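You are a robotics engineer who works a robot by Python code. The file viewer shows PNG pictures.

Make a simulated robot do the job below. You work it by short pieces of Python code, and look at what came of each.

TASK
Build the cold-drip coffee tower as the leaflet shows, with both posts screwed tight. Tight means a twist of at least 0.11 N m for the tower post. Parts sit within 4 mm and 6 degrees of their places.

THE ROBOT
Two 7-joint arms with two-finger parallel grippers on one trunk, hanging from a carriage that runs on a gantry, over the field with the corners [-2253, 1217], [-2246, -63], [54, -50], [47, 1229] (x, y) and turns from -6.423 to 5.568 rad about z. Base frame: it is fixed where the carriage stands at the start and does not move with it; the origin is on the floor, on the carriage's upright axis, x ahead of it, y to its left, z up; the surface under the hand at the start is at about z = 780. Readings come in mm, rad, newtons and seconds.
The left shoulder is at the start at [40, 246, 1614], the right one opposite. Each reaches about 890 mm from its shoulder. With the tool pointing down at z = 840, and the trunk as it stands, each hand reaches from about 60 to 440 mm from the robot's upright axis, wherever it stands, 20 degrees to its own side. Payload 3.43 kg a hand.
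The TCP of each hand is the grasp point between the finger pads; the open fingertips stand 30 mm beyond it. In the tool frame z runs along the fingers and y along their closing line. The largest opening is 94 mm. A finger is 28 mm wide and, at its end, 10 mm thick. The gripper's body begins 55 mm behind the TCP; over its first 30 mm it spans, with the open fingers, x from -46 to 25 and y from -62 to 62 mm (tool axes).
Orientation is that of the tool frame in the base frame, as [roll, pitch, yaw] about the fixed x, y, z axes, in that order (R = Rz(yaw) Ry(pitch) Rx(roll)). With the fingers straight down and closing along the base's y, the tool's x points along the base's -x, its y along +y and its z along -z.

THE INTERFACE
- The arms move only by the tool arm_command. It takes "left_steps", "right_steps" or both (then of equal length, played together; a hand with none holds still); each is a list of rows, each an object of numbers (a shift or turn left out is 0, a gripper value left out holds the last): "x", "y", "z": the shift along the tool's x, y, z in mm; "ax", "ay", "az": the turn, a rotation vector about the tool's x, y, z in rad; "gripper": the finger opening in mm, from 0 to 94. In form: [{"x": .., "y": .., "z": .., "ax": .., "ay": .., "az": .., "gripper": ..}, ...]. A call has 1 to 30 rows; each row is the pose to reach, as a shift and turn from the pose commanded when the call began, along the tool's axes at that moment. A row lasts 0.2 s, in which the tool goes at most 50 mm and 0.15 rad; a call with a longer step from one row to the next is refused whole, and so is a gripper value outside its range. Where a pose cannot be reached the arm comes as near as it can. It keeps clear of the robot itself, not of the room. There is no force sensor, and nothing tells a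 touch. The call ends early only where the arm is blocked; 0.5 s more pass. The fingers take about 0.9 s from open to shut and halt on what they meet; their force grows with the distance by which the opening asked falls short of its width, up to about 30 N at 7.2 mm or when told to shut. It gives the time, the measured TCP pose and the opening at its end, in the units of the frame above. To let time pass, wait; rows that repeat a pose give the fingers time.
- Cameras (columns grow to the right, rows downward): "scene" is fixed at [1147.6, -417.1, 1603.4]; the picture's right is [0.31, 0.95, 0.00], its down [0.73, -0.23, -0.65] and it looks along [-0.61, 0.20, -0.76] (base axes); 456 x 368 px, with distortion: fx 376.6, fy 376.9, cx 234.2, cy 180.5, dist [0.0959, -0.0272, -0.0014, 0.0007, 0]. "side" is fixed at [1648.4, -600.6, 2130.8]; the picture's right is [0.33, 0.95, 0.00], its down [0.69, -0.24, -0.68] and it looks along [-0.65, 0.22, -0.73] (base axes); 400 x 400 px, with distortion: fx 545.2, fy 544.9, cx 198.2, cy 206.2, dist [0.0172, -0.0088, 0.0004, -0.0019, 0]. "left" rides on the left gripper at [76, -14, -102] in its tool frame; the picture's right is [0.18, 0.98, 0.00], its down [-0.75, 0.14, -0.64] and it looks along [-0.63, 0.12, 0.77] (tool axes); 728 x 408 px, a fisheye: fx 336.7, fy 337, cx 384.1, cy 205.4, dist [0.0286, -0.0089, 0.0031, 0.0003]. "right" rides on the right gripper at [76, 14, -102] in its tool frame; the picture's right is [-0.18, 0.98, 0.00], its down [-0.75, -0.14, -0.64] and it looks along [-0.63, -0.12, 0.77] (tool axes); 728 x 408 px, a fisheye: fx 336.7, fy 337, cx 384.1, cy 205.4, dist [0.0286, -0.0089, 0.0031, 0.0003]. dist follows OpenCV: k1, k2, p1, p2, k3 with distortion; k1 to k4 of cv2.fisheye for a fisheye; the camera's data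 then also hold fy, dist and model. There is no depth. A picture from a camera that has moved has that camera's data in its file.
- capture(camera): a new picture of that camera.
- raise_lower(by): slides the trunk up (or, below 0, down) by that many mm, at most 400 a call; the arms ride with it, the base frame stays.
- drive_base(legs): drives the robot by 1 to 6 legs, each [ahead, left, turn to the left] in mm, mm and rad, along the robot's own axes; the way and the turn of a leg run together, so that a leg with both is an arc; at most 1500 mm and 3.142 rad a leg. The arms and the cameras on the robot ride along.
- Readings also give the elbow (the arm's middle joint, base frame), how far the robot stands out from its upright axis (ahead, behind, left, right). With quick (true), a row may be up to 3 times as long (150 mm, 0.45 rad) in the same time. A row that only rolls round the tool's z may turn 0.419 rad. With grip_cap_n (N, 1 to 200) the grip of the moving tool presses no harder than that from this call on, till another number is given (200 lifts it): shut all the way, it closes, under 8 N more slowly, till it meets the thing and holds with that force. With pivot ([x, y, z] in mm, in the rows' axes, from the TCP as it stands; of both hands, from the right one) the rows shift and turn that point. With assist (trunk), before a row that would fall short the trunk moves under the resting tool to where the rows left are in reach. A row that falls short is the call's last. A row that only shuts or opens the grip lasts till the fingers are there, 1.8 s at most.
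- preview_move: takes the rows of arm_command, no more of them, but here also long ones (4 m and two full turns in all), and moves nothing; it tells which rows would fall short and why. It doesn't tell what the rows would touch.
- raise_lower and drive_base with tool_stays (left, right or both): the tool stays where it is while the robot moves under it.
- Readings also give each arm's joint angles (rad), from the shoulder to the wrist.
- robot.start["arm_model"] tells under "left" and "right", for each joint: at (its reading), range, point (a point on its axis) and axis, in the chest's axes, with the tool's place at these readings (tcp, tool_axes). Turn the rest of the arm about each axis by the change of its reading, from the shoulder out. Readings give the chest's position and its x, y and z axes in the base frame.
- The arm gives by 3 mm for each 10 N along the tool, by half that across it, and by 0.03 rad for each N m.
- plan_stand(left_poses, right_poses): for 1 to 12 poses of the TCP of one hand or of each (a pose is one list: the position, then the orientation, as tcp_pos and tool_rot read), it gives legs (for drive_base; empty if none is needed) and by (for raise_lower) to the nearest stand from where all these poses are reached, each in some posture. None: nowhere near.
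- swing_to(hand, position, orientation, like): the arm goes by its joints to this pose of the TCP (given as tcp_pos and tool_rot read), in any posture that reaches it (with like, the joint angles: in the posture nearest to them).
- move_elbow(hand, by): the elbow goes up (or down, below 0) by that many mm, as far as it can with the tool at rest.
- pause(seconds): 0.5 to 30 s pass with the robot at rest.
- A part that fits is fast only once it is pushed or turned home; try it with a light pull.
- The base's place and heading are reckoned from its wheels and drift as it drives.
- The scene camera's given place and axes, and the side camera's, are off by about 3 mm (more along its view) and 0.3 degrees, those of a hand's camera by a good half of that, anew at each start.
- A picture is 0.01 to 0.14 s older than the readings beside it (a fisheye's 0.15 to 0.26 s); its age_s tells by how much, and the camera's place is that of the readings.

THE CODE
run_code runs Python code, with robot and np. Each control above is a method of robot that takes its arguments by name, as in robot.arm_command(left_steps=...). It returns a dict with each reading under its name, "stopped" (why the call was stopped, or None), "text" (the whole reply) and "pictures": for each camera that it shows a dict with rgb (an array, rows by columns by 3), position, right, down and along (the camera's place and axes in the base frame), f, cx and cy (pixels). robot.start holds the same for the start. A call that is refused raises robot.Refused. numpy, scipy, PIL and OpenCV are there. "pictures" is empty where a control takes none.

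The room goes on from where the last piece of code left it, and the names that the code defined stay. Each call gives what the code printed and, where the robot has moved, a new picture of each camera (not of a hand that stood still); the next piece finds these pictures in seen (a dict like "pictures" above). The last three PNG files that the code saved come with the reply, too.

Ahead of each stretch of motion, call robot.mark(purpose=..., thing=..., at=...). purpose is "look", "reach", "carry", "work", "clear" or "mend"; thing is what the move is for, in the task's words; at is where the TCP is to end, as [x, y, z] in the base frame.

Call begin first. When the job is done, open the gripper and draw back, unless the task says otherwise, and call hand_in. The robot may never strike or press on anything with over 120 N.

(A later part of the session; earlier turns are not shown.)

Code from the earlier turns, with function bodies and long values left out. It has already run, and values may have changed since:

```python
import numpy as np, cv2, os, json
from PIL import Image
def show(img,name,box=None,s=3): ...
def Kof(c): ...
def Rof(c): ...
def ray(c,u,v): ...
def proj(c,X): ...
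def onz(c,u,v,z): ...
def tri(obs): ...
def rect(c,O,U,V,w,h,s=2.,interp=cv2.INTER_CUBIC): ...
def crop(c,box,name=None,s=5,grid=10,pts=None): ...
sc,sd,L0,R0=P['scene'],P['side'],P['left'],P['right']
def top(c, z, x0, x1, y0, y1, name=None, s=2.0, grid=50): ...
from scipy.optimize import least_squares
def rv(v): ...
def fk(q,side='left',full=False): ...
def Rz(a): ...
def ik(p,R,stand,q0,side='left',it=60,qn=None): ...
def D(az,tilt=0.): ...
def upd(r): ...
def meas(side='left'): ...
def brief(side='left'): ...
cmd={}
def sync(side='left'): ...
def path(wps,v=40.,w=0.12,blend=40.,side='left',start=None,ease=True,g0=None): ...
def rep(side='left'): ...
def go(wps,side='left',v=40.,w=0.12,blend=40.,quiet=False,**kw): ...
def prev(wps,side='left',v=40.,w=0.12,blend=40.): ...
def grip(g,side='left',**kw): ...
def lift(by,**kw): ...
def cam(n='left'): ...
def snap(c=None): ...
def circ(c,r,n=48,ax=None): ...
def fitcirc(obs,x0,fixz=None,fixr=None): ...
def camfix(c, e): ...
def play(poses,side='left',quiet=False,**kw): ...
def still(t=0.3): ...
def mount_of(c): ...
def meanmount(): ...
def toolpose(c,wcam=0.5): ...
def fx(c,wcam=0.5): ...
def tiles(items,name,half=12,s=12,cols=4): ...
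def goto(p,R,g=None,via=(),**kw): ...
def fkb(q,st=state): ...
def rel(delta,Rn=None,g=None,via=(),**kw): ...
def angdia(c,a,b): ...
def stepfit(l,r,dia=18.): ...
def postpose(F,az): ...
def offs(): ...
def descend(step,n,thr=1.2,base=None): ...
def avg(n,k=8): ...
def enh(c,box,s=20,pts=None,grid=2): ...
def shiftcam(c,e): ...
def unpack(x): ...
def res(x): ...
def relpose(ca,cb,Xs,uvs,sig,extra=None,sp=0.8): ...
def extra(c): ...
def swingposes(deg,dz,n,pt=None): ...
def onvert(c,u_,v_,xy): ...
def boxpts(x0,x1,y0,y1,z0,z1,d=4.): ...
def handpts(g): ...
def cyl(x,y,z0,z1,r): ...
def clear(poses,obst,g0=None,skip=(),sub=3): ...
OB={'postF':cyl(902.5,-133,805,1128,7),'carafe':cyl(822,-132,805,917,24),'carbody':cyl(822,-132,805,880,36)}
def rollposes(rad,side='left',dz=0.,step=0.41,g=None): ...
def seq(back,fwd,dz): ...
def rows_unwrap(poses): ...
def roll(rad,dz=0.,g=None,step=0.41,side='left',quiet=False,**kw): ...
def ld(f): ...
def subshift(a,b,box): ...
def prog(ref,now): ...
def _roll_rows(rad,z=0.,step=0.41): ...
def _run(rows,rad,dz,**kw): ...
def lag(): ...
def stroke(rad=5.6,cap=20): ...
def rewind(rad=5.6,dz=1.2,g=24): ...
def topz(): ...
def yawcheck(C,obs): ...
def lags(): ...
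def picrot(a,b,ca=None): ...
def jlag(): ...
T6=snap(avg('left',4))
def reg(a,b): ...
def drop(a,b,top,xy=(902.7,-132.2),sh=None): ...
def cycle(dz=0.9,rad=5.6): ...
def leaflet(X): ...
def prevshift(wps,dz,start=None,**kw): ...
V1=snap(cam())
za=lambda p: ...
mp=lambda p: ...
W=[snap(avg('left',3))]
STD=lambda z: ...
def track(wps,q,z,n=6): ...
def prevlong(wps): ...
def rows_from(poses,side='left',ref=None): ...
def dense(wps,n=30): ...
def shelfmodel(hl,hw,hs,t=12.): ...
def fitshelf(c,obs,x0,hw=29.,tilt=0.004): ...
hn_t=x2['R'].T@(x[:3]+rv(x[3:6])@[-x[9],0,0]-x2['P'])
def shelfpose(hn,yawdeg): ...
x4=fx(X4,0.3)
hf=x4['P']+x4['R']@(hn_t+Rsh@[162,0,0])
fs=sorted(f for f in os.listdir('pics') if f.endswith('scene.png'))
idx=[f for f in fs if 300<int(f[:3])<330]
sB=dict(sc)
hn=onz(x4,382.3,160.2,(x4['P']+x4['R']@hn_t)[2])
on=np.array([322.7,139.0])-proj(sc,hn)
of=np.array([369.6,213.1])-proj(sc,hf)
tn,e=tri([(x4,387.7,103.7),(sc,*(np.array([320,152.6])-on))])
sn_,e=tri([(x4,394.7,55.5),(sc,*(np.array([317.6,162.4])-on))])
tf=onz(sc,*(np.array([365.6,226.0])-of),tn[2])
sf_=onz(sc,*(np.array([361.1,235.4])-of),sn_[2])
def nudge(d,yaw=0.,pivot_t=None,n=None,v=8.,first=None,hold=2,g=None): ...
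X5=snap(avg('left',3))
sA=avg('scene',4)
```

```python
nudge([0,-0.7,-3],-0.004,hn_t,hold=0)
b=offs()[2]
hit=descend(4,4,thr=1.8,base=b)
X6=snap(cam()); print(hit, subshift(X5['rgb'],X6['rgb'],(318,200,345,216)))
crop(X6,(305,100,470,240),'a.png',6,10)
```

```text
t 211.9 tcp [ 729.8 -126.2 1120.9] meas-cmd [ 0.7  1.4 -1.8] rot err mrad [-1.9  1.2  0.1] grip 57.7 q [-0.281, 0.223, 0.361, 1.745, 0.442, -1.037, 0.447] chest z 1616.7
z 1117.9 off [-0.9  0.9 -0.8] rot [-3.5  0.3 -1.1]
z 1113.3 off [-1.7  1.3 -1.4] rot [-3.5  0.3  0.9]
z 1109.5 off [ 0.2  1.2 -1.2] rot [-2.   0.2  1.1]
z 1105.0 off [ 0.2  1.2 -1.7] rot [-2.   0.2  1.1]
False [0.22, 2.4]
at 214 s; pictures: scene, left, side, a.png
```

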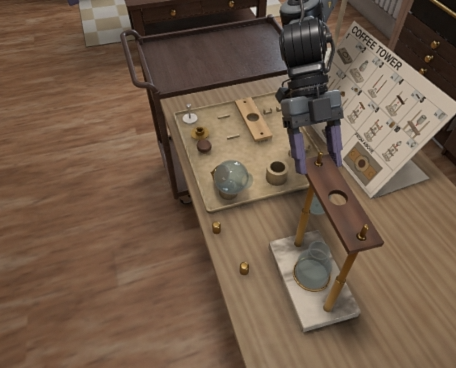

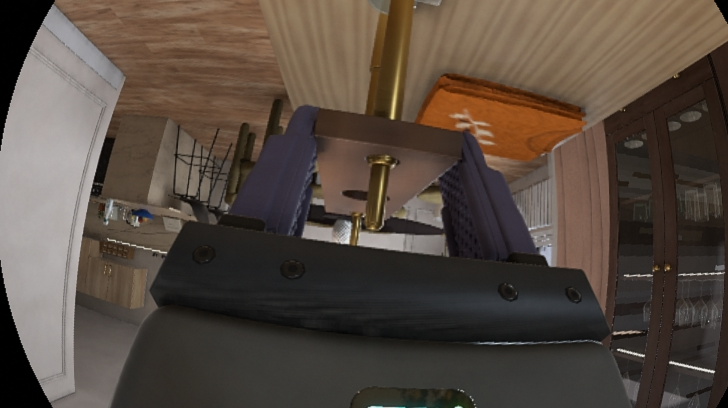

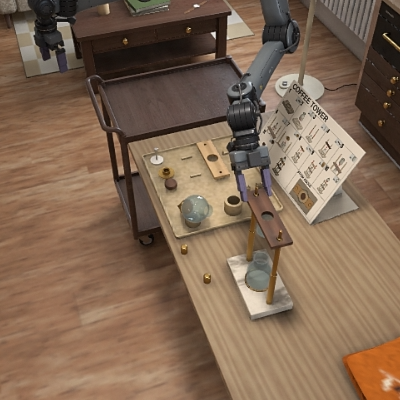

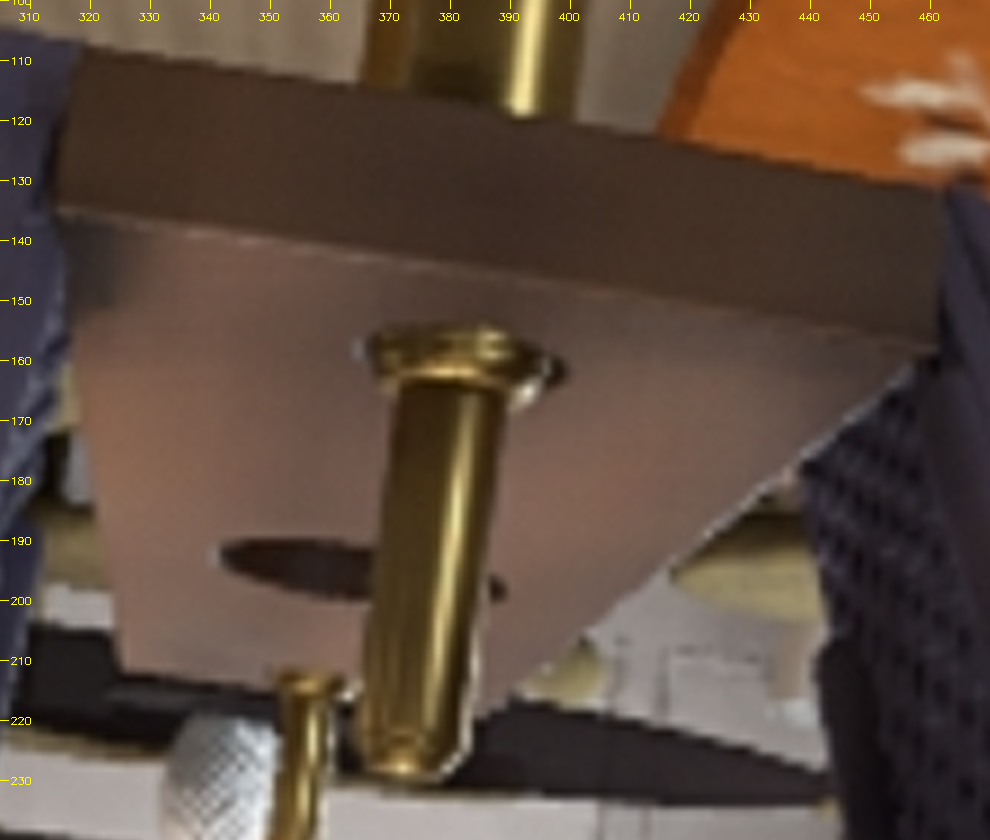

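```python
nudge([0,-0.6,-4],0,hn_t,hold=0)
lift(-60)
X7=snap(cam())
crop(X7,(305,100,470,240),'a.png',6,10)
```

```text
t 214.7 tcp [ 728.9 -125.6 1101.8] meas-cmd [-0.2  2.6 -0.9] rot err mrad [-2.   0.2  1.1] grip 57.7 q [-0.269, 0.209, 0.358, 1.688, 0.429, -0.983, 0.461] chest z 1616.7
stopped None []
t 216.0 tcp [ 728.2 -126.9 1041.3] meas-cmd [-0.9  1.3 -1.4] rot err mrad [-2.   0.2  1.1] grip 57.7 q [-0.276, 0.222, 0.349, 1.686, 0.421, -0.983, 0.483] chest z 1557.8
at 216 s; pictures: scene, right, left, side, a.png
```

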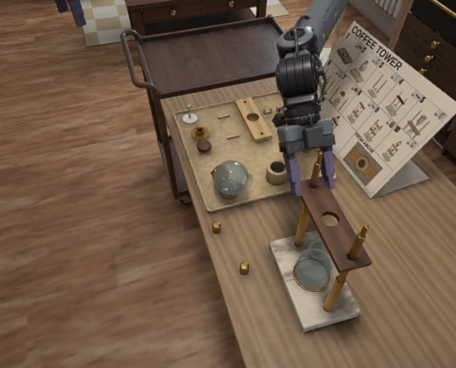

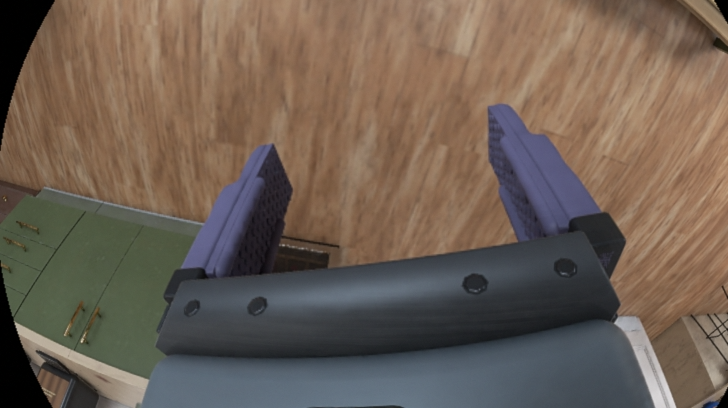

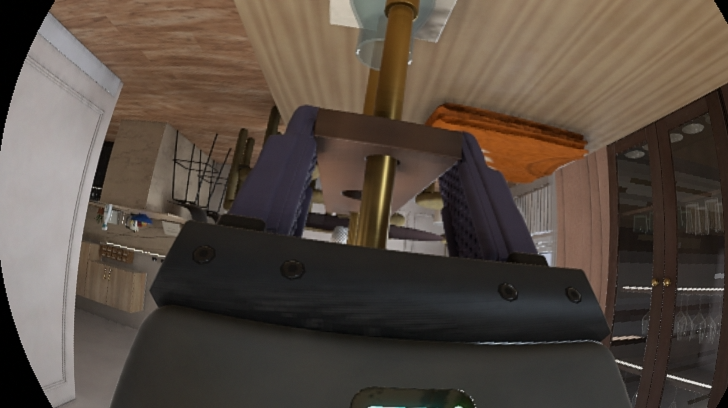

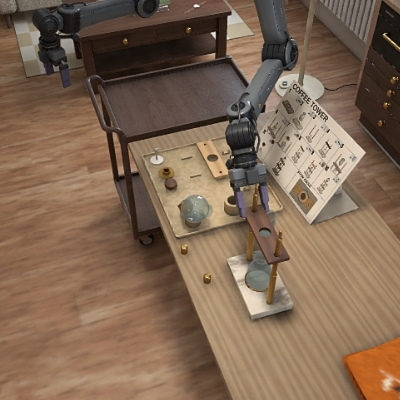

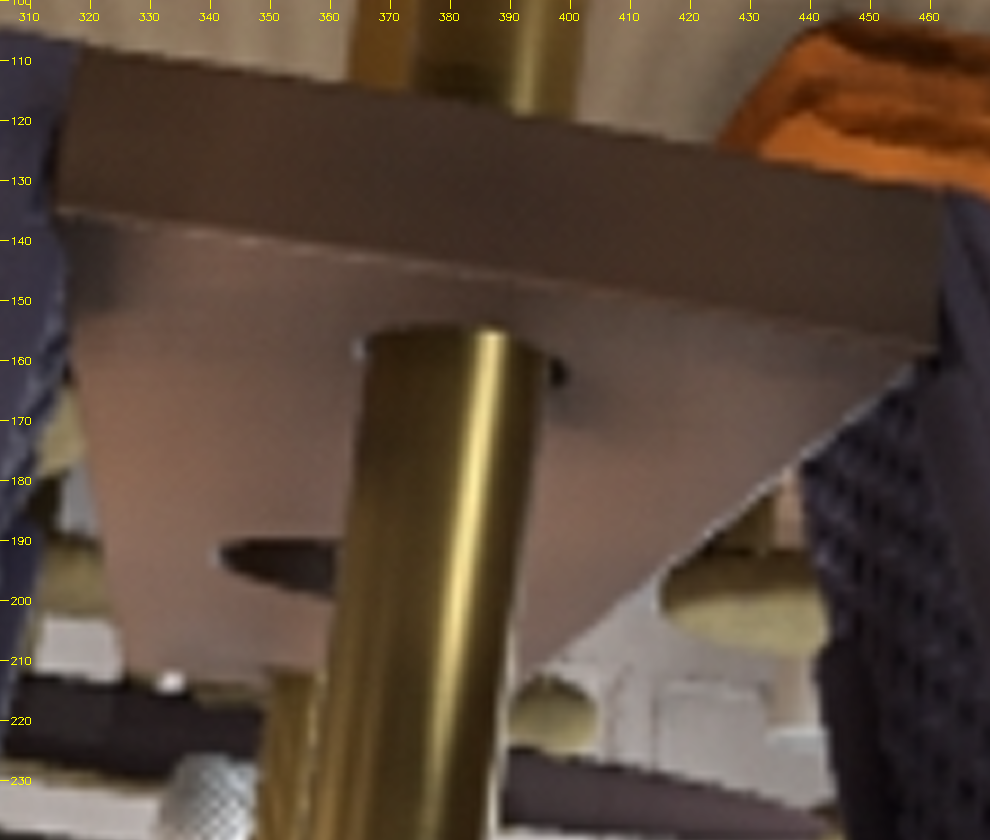

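```python
nudge([0,-0.8,-3],0,hn_t,hold=0)
lift(-62)
b=offs()[2]
hit=descend(3,6,thr=1.3,base=b)
X8=snap(cam())
crop(X8,(305,80,470,240),'a.png',6,10)
```

```text
t 216.5 tcp [ 728.5 -127.7 1037.7] meas-cmd [-0.6  1.3 -2. ] rot err mrad [-0.4  0.1  3.4] grip 57.7 q [-0.269, 0.222, 0.344, 1.67, 0.426, -0.976, 0.485] chest z 1557.8
stopped None []
t 217.8 tcp [ 729.6 -126.2  976.2] meas-cmd [ 0.5  2.8 -1.5] rot err mrad [-2.   0.2  1.1] grip 57.7 q [-0.271, 0.22, 0.349, 1.674, 0.421, -0.976, 0.483] chest z 1496.0
z 972.5 off [-0.6  3.5 -2.2] rot [-2.9 -3.8  0.5]
z 970.7 off [ 1.   2.3 -1. ] rot [-3.6 -1.8  3.8]
z 970.6 off [1.2 2.3 1.9] rot [-3.6 -1.7  1.8]
at 219 s; pictures: scene, right, left, side, a.png
```

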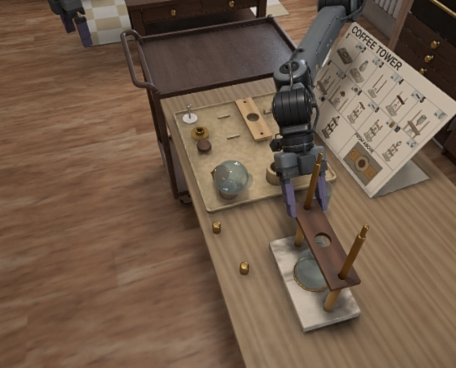

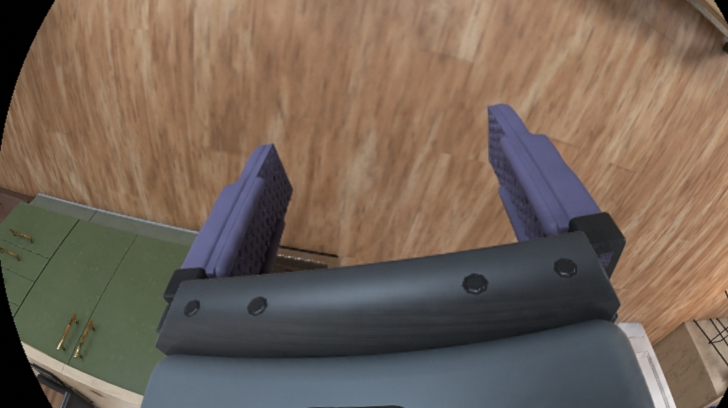

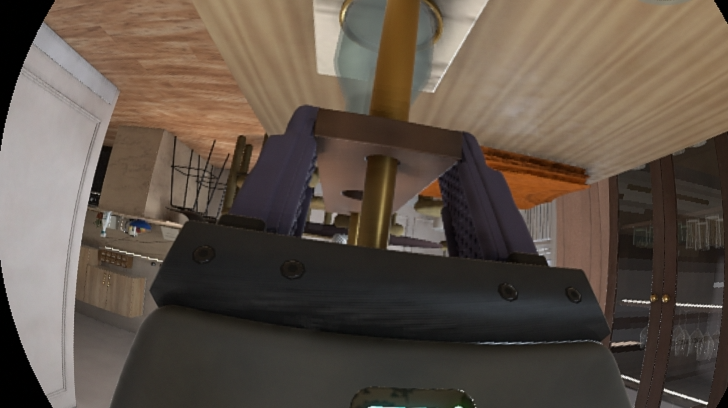

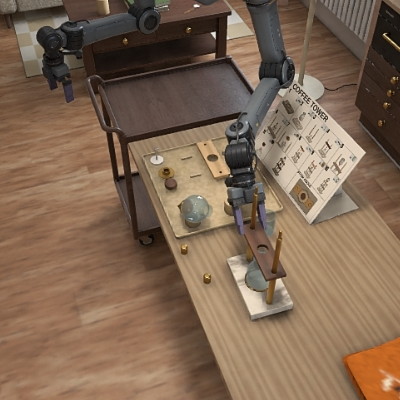

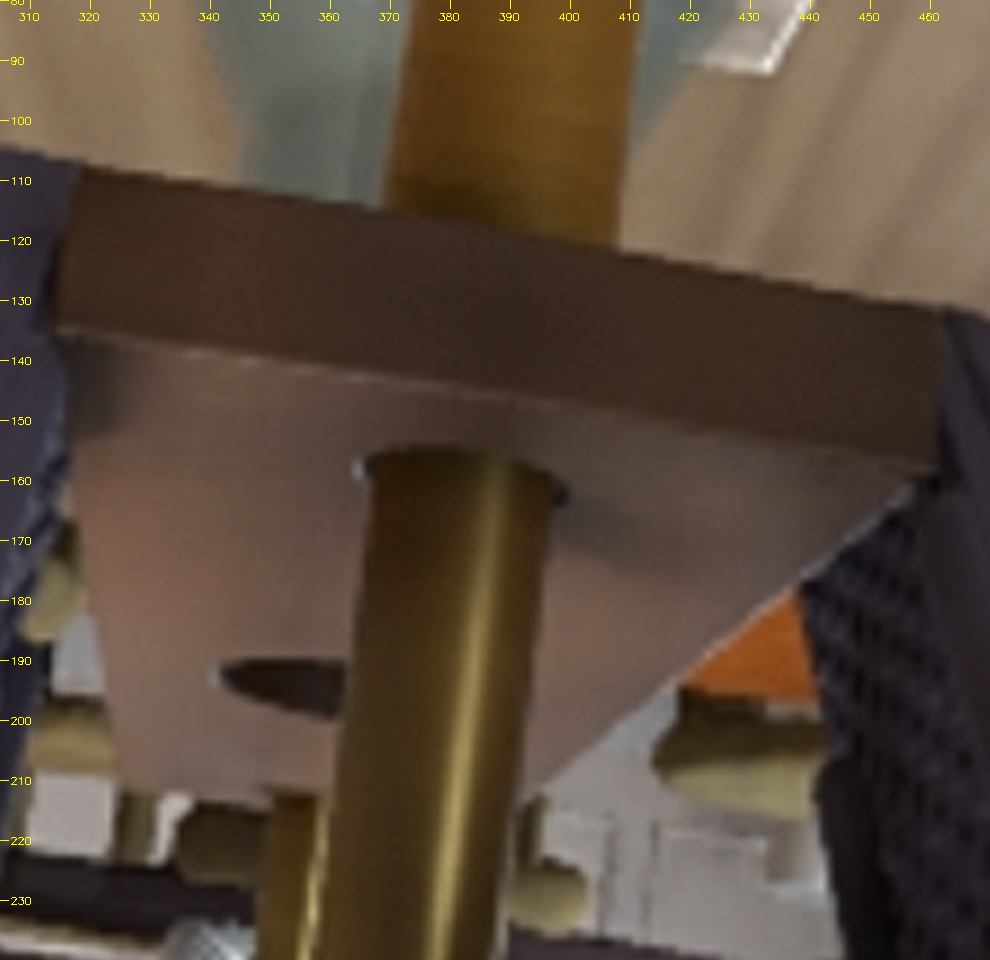

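```python
g_=[]
for C,uv in ((V1,(264.5,88)),(T6,(626,68)),(W[3],(516,55))):
    g_.append((fx(C,0.3),*uv))
print('glass top',tri(g_))
Image.fromarray(np.hstack([crop(V1,(225,35,320,125),None,7,10),crop(W[3],(462,5,557,95),None,7,10)])).save('a.png')
def boxob(c,R,h):
    def f(X):
        q=np.abs((X-c)@R)-h; return np.linalg.norm(np.maximum(q,0),axis=1)+np.minimum(q.max(1),0)
    return f
OB['shelf']=boxob(np.array([823.5,-129.5,950.3]),Rz(np.radians(-2.1)),np.array([99,29,6]))
p,R=cmd['left']
robot.mark(purpose='clear',thing='dark shelf',at=[680,-120,1005])
play([(p+[0,0,3],R,None),(p+[0,0,3],R,76)])
X9=snap(cam()); print('shelf moved on release px',subshift(X8['rgb'],X9['rgb'],(330,105,365,140)))
p,R=cmd['left']
wps=[(p+[-48,2,25],R,76),([650,-90,1000],D(150,-25),78),([650,-33,960],D(95,-3),78),([650,-32,925],D(90,0),78)]
ps=path(wps,blend=20); ps+=[ps[-1]]*2; clear(ps,OB); print(len(ps),robot.preview_move(left_steps=rows_from(ps))['text'])
```

```text
glass top (array([652.5, -33.5, 877.5]), [1.8, 2.0, 2.2])
t 220.2 tcp [ 730.4 -126.8  970.7] meas-cmd [ 1.3  2.2 -1. ] rot err mrad [-3.6 -1.7  1.8] grip 75.8 q [-0.267, 0.216, 0.346, 1.655, 0.421, -0.956, 0.487] chest z 1495.9
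shelf moved on release px [0.32, -0.56]
{('fing', 'shelf'): (6.0, 0), ('body', 'postN'): (10.8, 0), ('fing', 'glass'): (17.5, 18), ('fing', 'postN'): (27.7, 0), ('wrist', 'postN'): (50.2, 0), ('body', 'shelf'): (50.4, 18)}
19 every row is in reach
at 220 s; pictures: scene, left, side, a.png
```

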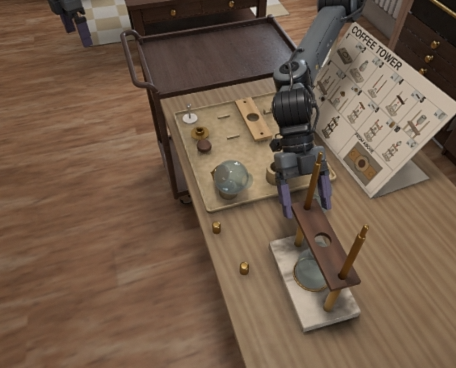

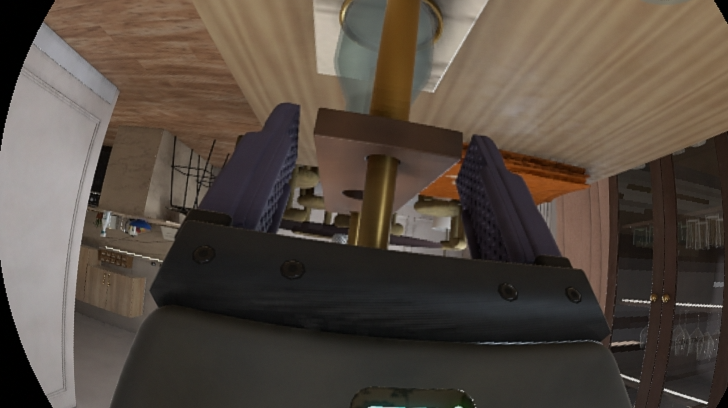

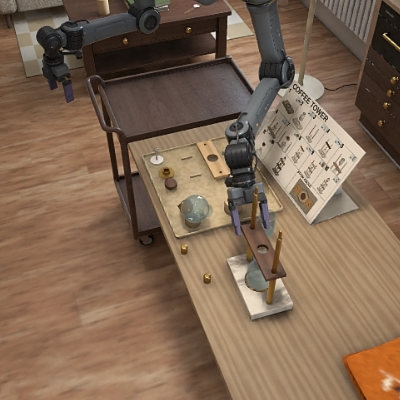

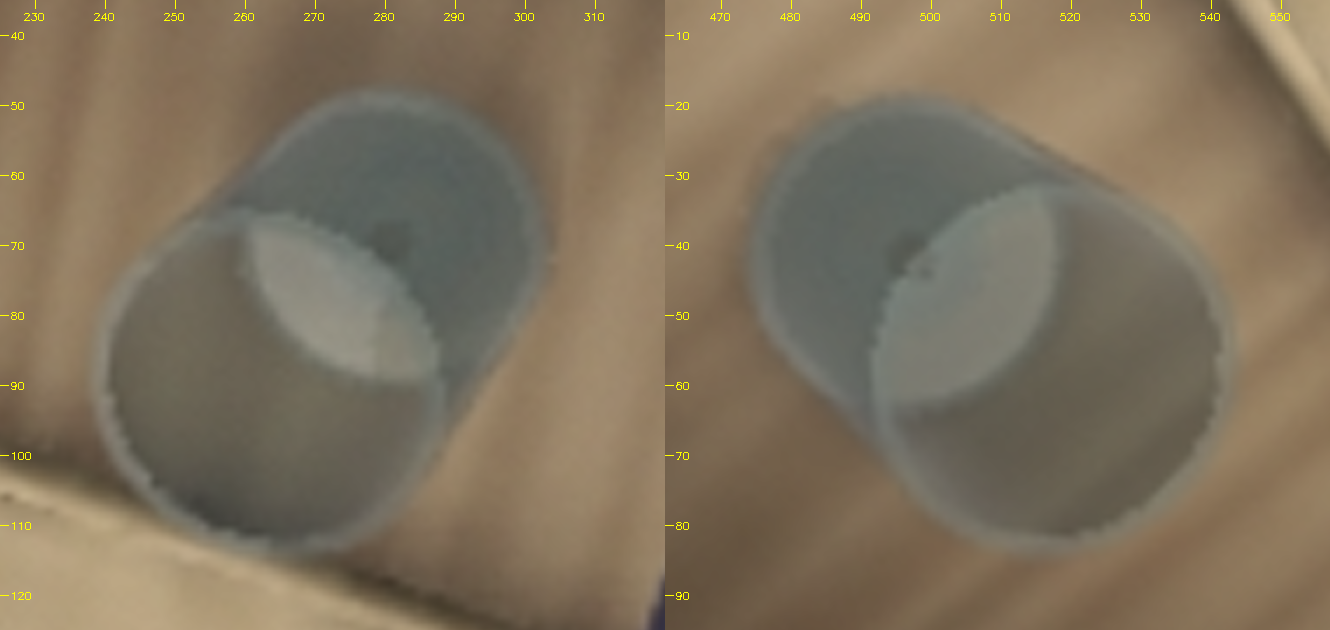

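```python
robot.mark(purpose='reach',thing='glass',at=[651,-33,872])
play(ps)
Y1=snap(avg('left',3)); y1=fx(Y1,0.3)
crop(Y1,(290,10,480,190),'a.png',6,10); sA=avg('scene',3)
crop(sA,(270,140,390,335),'b.png',6,10)
```

```text
t 224.5 tcp [649.2 -29.8 922.4] meas-cmd [-0.8  2.2 -2.6] rot err mrad [ 1.  -1.6  5.2] grip 77.6 q [-0.044, 0.082, 1.124, 1.487, -1.175, -1.489, -0.37] chest z 1494.9
at 225 s; pictures: scene, left, side, a.png, b.png
```

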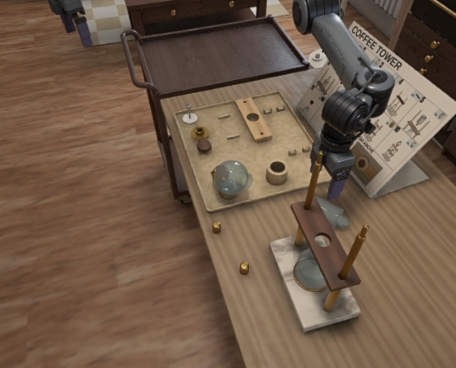

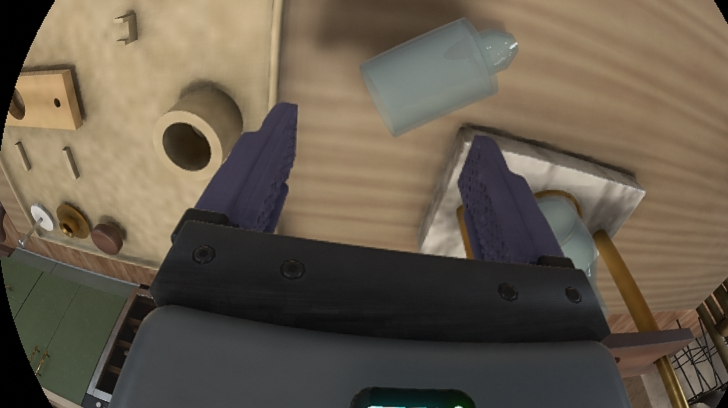

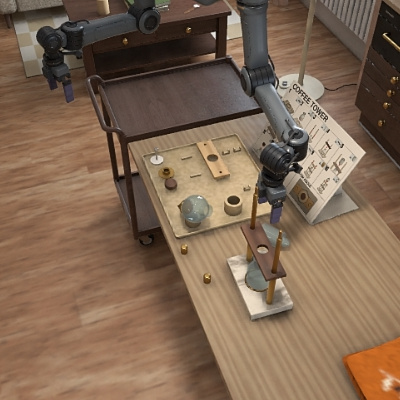

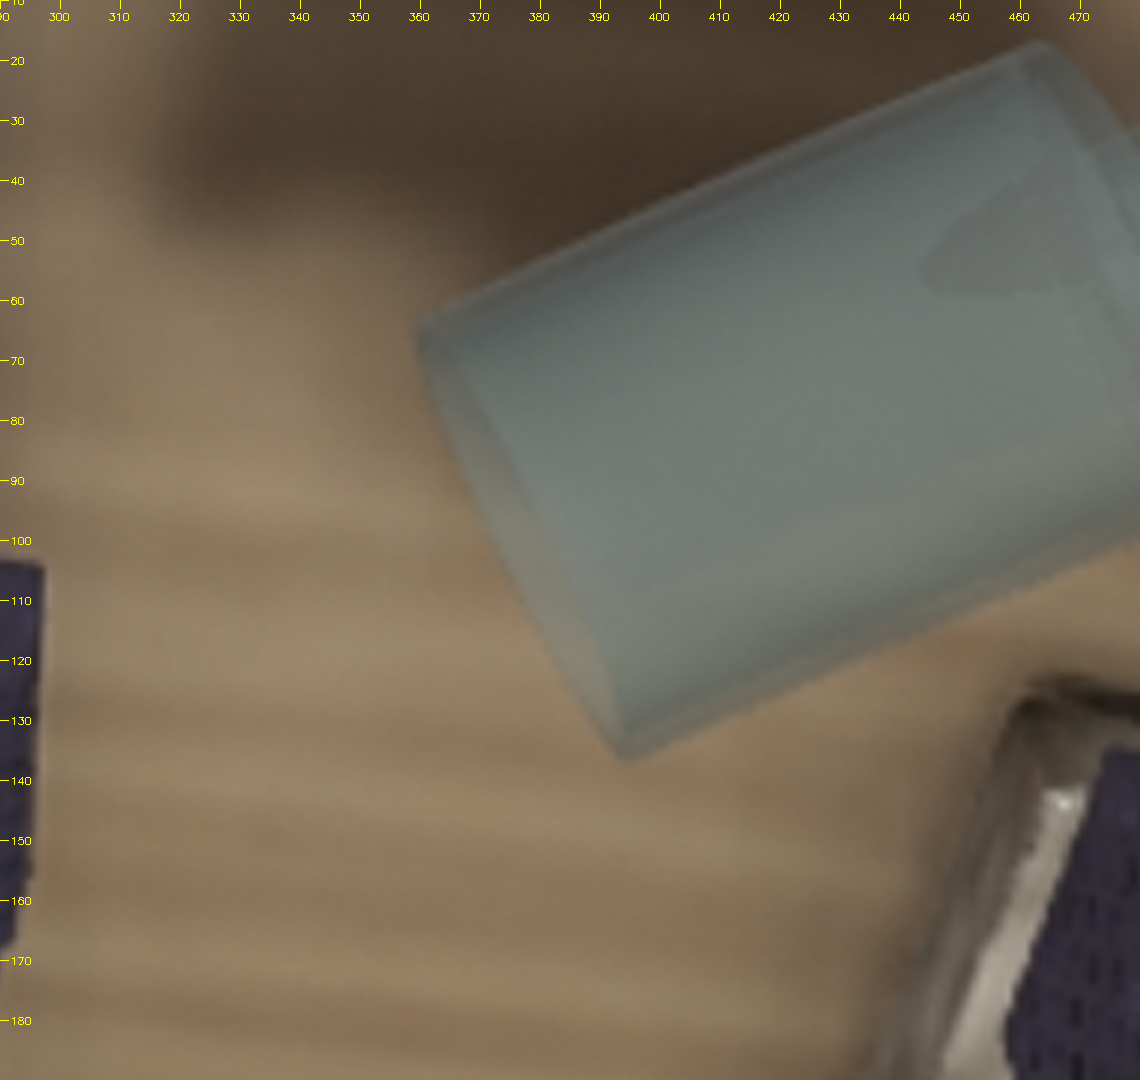

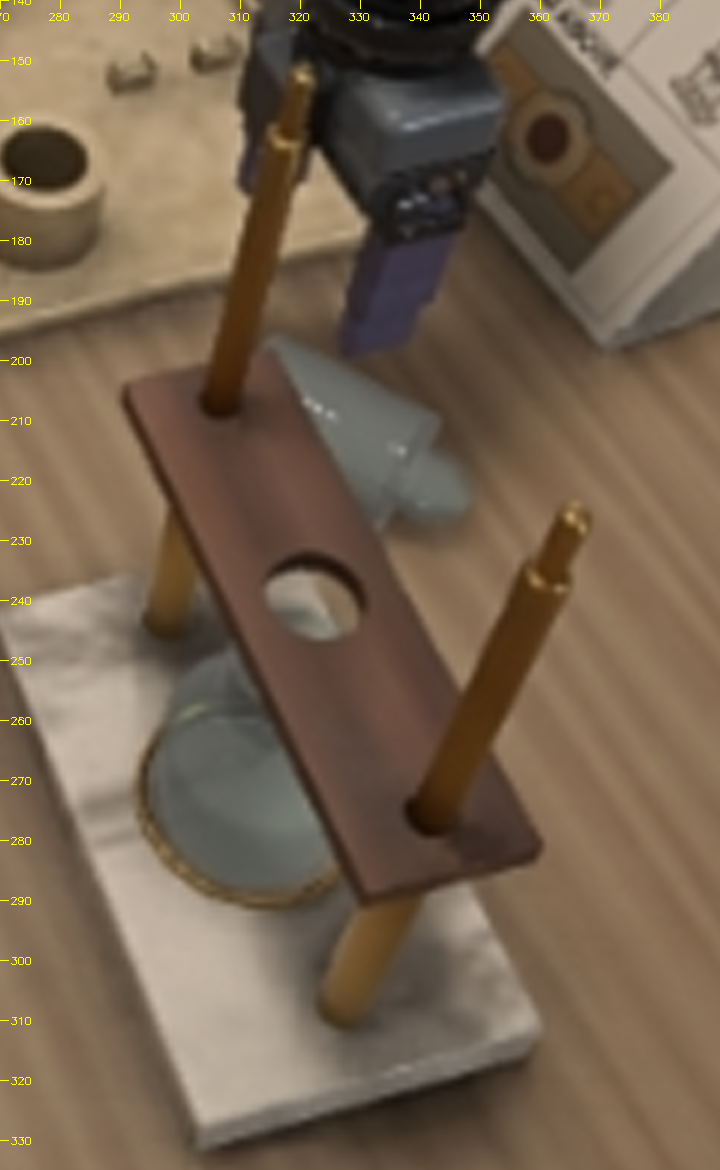

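```python
fs=sorted(f for f in os.listdir('pics') if f.endswith('scene.png')); print(fs[-14:])
sel=[f for f in fs if int(f[:3])>=329]
Image.fromarray(np.hstack([crop(ld(f),(295,170,355,240),None,3,0) for f in sel[-14:][::2]+[sel[-1]]])).save('a.png')
fs2=sorted(f for f in os.listdir('pics') if f.endswith('side.png')); print(fs2[-8:])
Image.fromarray(np.hstack([crop(ld(f),(245,200,300,260),None,3.2,0) for f in fs2[-8:]])).save('b.png')
import time; time.sleep(1); Y2=snap(avg('left',3)); print(subshift(Y1['rgb'],Y2['rgb'],(355,55,405,140)))
crop(Y2,(345,5,535,150),'c.png',7,10)
```

```text
['333_scene.png', '338_scene.png', '339_scene.png', '340_scene.png', '341_scene.png', '342_scene.png', '349_scene.png', '353_scene.png', '360_scene.png', '364_scene.png', '369_scene.png', '370_scene.png', '371_scene.png', '372_scene.png']
['324_side.png', '333_side.png', '342_side.png', '349_side.png', '353_side.png', '360_side.png', '364_side.png', '372_side.png']
[-0.01, 0.01]
at 225 s; pictures: a.png, b.png, c.png
```

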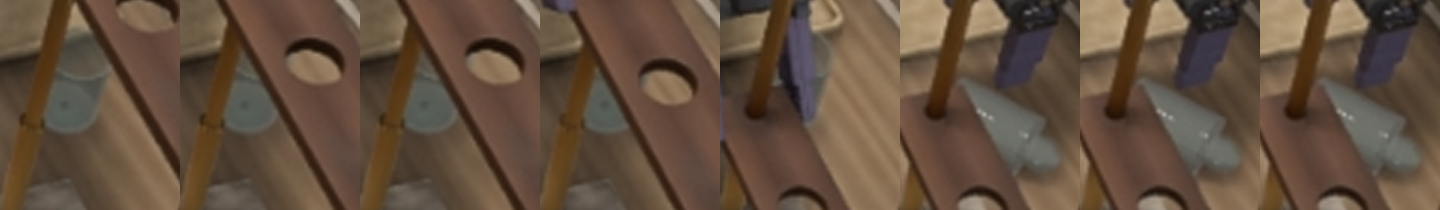

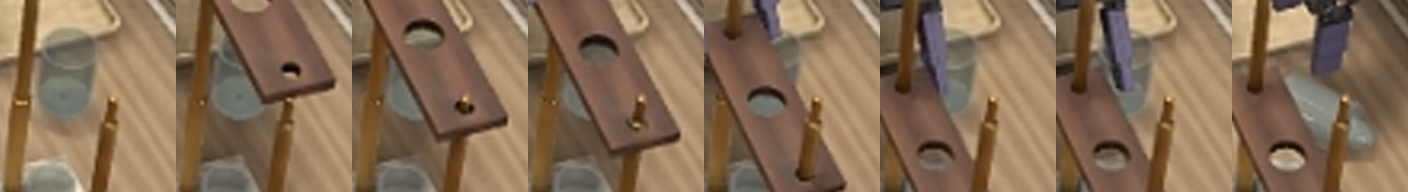

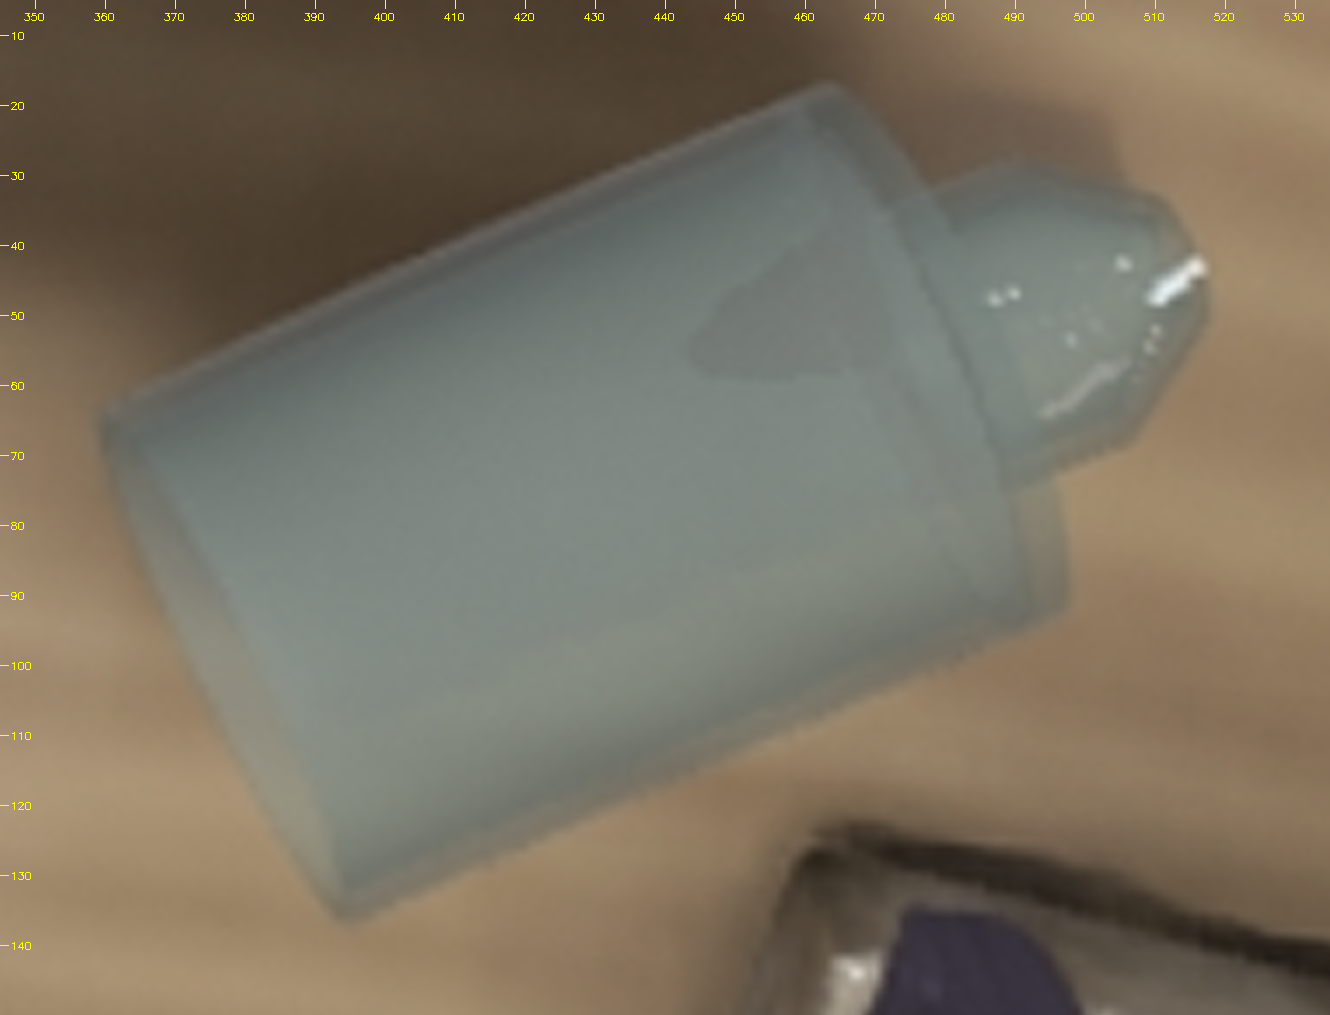

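```python
y2=fx(Y2,0.3)
sil=[(362,63),(410,41),(460,17.8),(398,135.7),(445,116),(495,92.7)]
def f(x):
    c0=np.array([x[0],x[1],782+x[3]]); ax=np.array([np.cos(x[2]),np.sin(x[2]),0]); out=[]
    for uv in sil:
        o,d=ray(y2,*uv); n=np.cross(d,ax); n/=np.linalg.norm(n); out.append(abs((c0-o)@n)-x[3])
    for uv,t in (((359.5,65.5),0),((394.5,136.5),0),((464,17),x[4]),((498,91),x[4])):
        out.append((onz(y2,*uv,c0[2])-c0)@ax-t)
    return out
s=least_squares(f,[650,-25,0.55,27,75]); print(s.x.round(2).tolist(),np.round(s.fun,1))
gx,gy,ga,gr,gl=s.x; gax=np.array([np.cos(ga),np.sin(ga),0]); g0=np.array([gx,gy,782+gr]); gn=np.cross([0,0,1],gax)
for uv in [(478,32),(491,28),(488,75),(507,68),(511,33),(518,50)]:
    q=onz(y2,*uv,g0[2])-g0; print(uv,round(q@gax,1),round(q@gn,1))
print('base corner',onz(y2,464,141,806.5),onz(y2,461,127,782), y2['P'])
```

```text
[648.12, -43.55, 0.67, 27.45, 77.17] [ 0.4 -0.5  0.1  0.1  0.7 -0.8  1.9 -1.9 -1.6  1.6]
(478, 32) 80.2 15.1
(491, 28) 89.2 14.3
(488, 75) 76.0 -15.4
(507, 68) 90.1 -15.9
(511, 33) 100.7 6.2
(518, 50) 101.5 -6.7
base corner [717.8 -63.1 806.5] [720.4 -63.1 782. ] [649.6 -29.9 923.1]
at 225 s; pictures: none, as the robot has not moved
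```

```python
def capsule(a,b,r):
    a=np.array(a,float); b=np.array(b,float); ax=(b-a)/np.linalg.norm(b-a); L=np.linalg.norm(b-a)
    def f(X):
        t=(X-a)@ax; dr=np.linalg.norm(X-a-t[:,None]*ax,axis=1)-r; dz=np.maximum(-t,t-L)
        return np.where((dr>0)&(dz>0),np.hypot(dr,dz),np.maximum(dr,dz))
    return f
OB['glass']=capsule(g0,g0+77*gax,27.5); OB['base']=boxob(np.array([822.5,-130,794]),Rz(np.radians(-2.1)),np.array([106.5,65.5,12.5]))
OB['trayrim']=boxob(np.array([576,-120,789]),np.eye(3),np.array([5,195,7]))
RG=D(np.degrees(ga),45); pG=g0+29.5*gax+[0,0,7]
wps=[(pG-RG[:,2]*85+[0,0,8],RG,70),(pG-RG[:,2]*55,RG,70)]
ps=path(wps,blend=15); ps+=[ps[-1]]*2; clear(ps,OB)
clear(ps+path([(pG,RG,70)],start=ps[-1][:2]),OB,skip=[('fing','glass')])
RP=D(88,-45); pP=np.array([823.5,-122.5,956.2+47.5])
full=[(p_,R_) for p_,R_,g in wps]+[(pG,RG),(pG+[-5,10,90],RG),([700,20,1000],D(60,5)),([823,-20,1060],RP),(pP+[0,0,45],RP),(pP,RP)]
prevlong(dense(full))
clear(path([(p_,R_,55) for p_,R_ in full[3:]],start=(pG,RG))[3:],OB,g0=55,skip=[('fing','glass'),('body','glass')])
```

```text
{('fing', 'glass'): (10.5, 14), ('body', 'gneck'): (38.0, 12), ('fing', 'table'): (40.2, 12), ('body', 'ring'): (42.2, 12), ('fing', 'base'): (42.3, 14), ('body', 'shelf'): (44.5, 2)}
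{('fing', 'table'): (1.3, 16), ('fing', 'base'): (11.0, 16), ('body', 'glass'): (19.7, 16), ('body', 'trayrim'): (33.8, 16), ('body', 'gneck'): (38.0, 12), ('body', 'table'): (38.8, 16)}
every row is in reach
{('fing', 'shelf'): (16.3, 19), ('fing', 'postF'): (28.0, 19), ('fing', 'postN'): (29.4, 18), ('body', 'postF'): (35.2, 18), ('body', 'postN'): (36.3, 19), ('body', 'shelf'): (47.2, 0)}
at 225 s; pictures: scene, side
```

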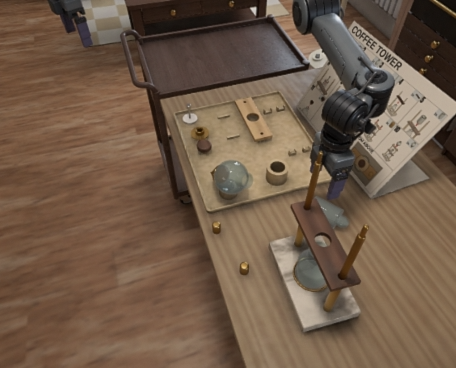

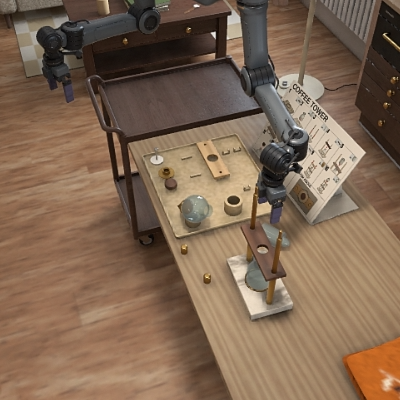

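```python
robot.mark(purpose='mend',thing='glass',at=[float(v) for v in pG])
play(ps)
Y3=snap(avg('left',3)); y3=fx(Y3,0.3)
crop(Y3,(290,60,490,250),'a.png',6,10,pts=np.r_[proj(y3,circ(g0,27.5,ax=gax)),proj(y3,circ(g0+77*gax,27.5,ax=gax)),proj(y3,circ(g0+90*gax,15,ax=gax))])
```

```text
t 227.6 tcp [641.  -50.  855.6] meas-cmd [ 0.3 -0.6  0.3] rot err mrad [ 2.  -3.   6.3] grip 69.6 q [-0.086, 0.792, -0.581, 1.325, -0.489, -1.386, -0.274] chest z 1494.9
at 228 s; pictures: scene, left, side, a.png
```

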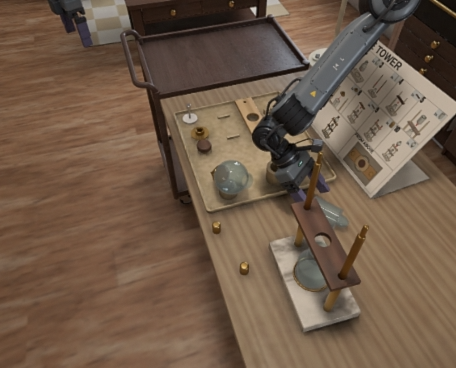

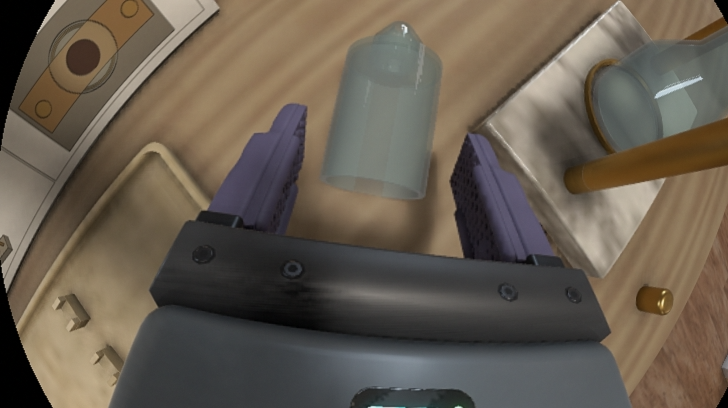

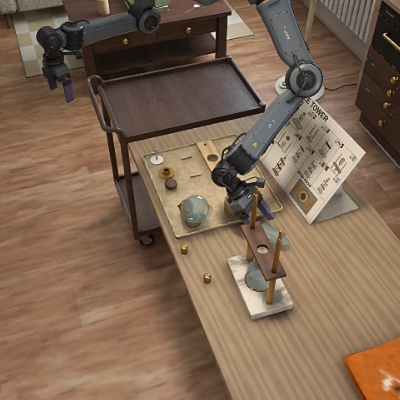

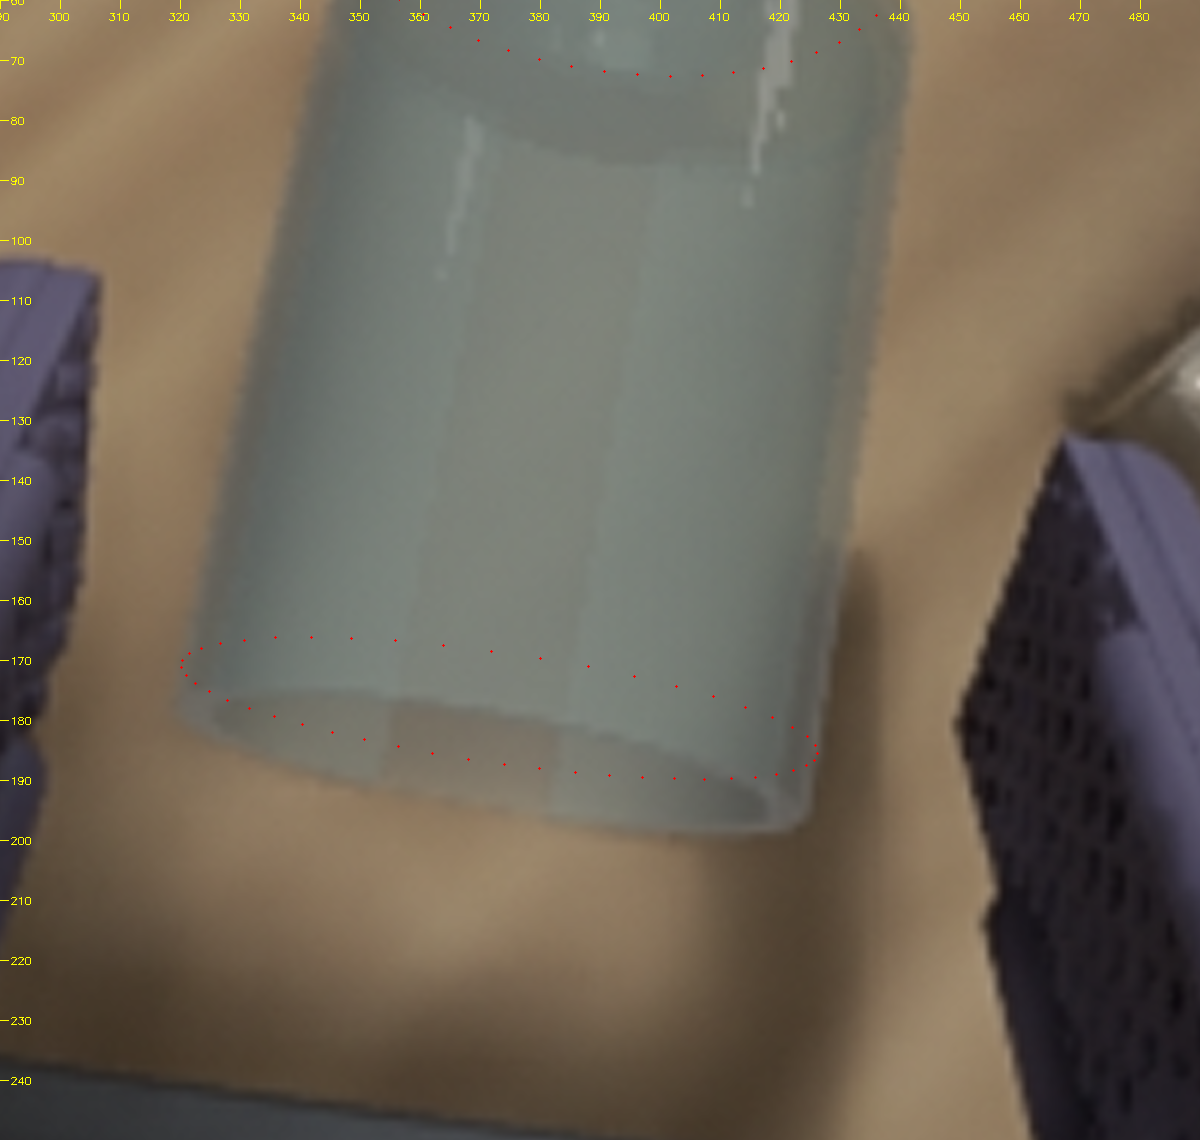

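```python
def f(x):
    c0=np.array([x[0],x[1],x[4]]); ax=np.array([np.cos(x[2]),np.sin(x[2]),0]); out=[]
    for c,sil_ in ((y3,[(321,170),(331,122),(345,64),(425.5,192),(434,130),(442.3,72)]),):
        for uv in sil_:
            o,d=ray(c,*uv); n=np.cross(d,ax); n/=np.linalg.norm(n); out.append(abs((c0-o)@n)-x[3])
    for uv in ((319.8,177),(425,196)): out.append((onz(y3,*uv,c0[2])-c0)@ax)
    out+=[(x[3]-27.5)/1,(x[4]-809.5)/3]
    return out
s=least_squares(f,[645,-46,0.67,27.5,809.5]); print(s.x.round(3).tolist(),np.round(s.fun,1))
g0=np.array([s.x[0],s.x[1],809.5]); ga=s.x[2]; gax=np.array([np.cos(ga),np.sin(ga),0])
print('tip',(onz(y3,403,22,809.5)-g0)@gax,'bottom',(onz(y3,351,46,809.5)-g0)@gax,(onz(y3,441,60,809.5)-g0)@gax)
tg=g0+30*gax+[0,0,8.5]; d=tg-y3['P']; dy=ga-np.arctan2(y3['R'][1,0],y3['R'][0,0]); print(tg,d,dy)
p,R=cmd['left']
ps=path([(p+d*0.4,Rz(dy)@R,68),(p+d,Rz(dy)@R,68)],v=14,blend=5); play(ps)
grip(0,grip_cap_n=18)
Y4=snap(cam())
```

```text
[645.327, -45.913, 0.636, 27.337, 809.276] [ 0.1  0.1 -0.2  0.1 -0.2  0.1 -0.2  0.2 -0.2 -0.1]
tip 102.22405067395131 bottom 77.62342458533516 81.58367807982688
[669.5 -28.1 818. ] [ 28.3  21.6 -37.3] -0.03996811425332514
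t 229.4 tcp [668.6 -25.5 816.3] meas-cmd [-0.5  2.3 -1.8] rot err mrad [-4.6 -0.4  4.6] grip 67.8 q [0.009, 0.805, -0.778, 1.129, -0.358, -1.194, -0.319] chest z 1494.9
t 230.6 tcp [668.6 -25.8 816.2] meas-cmd [-0.5  2.  -1.9] rot err mrad [ 2.5 -2.7  3.9] grip 59.8 q [0.014, 0.801, -0.782, 1.122, -0.358, -1.201, -0.323] chest z 1494.9
at 231 s; pictures: scene, left, side
```

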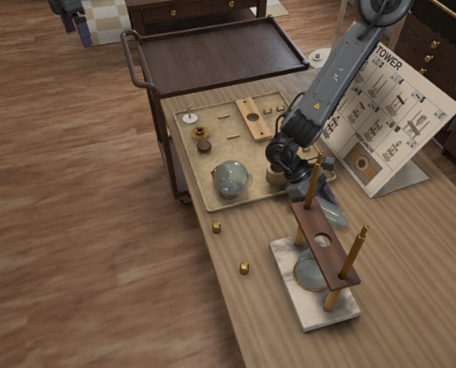

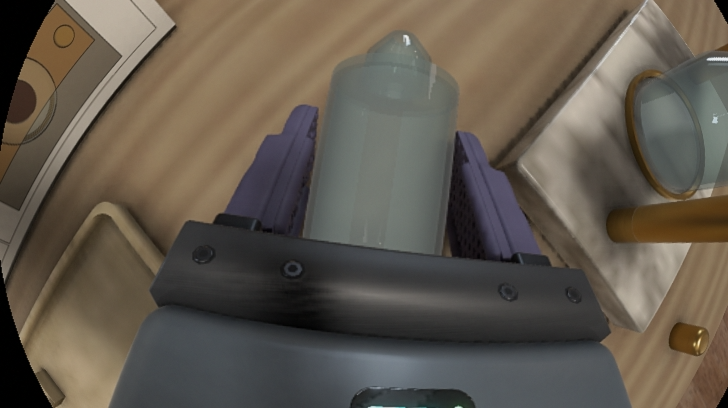

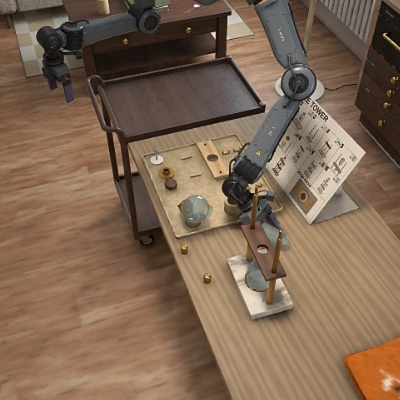

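```python
upd(robot.pause(seconds=0.6)); rep()
Y4=snap(avg('left',3)); y4=fx(Y4,0.3)
crop(Y4,(280,20,490,255),'a.png',5,10,pts=np.r_[proj(y4,circ(g0+38*gax,27.4,ax=gax)),proj(y4,circ(g0+78*gax,27.4,ax=gax))])
```

```text
t 231.2 tcp [668.6 -25.8 816.2] meas-cmd [-0.5  2.  -1.9] rot err mrad [ 2.5 -2.7  3.9] grip 59.8 q [0.014, 0.801, -0.782, 1.122, -0.358, -1.201, -0.323] chest z 1494.9
at 231 s; pictures: scene, side, a.png
```

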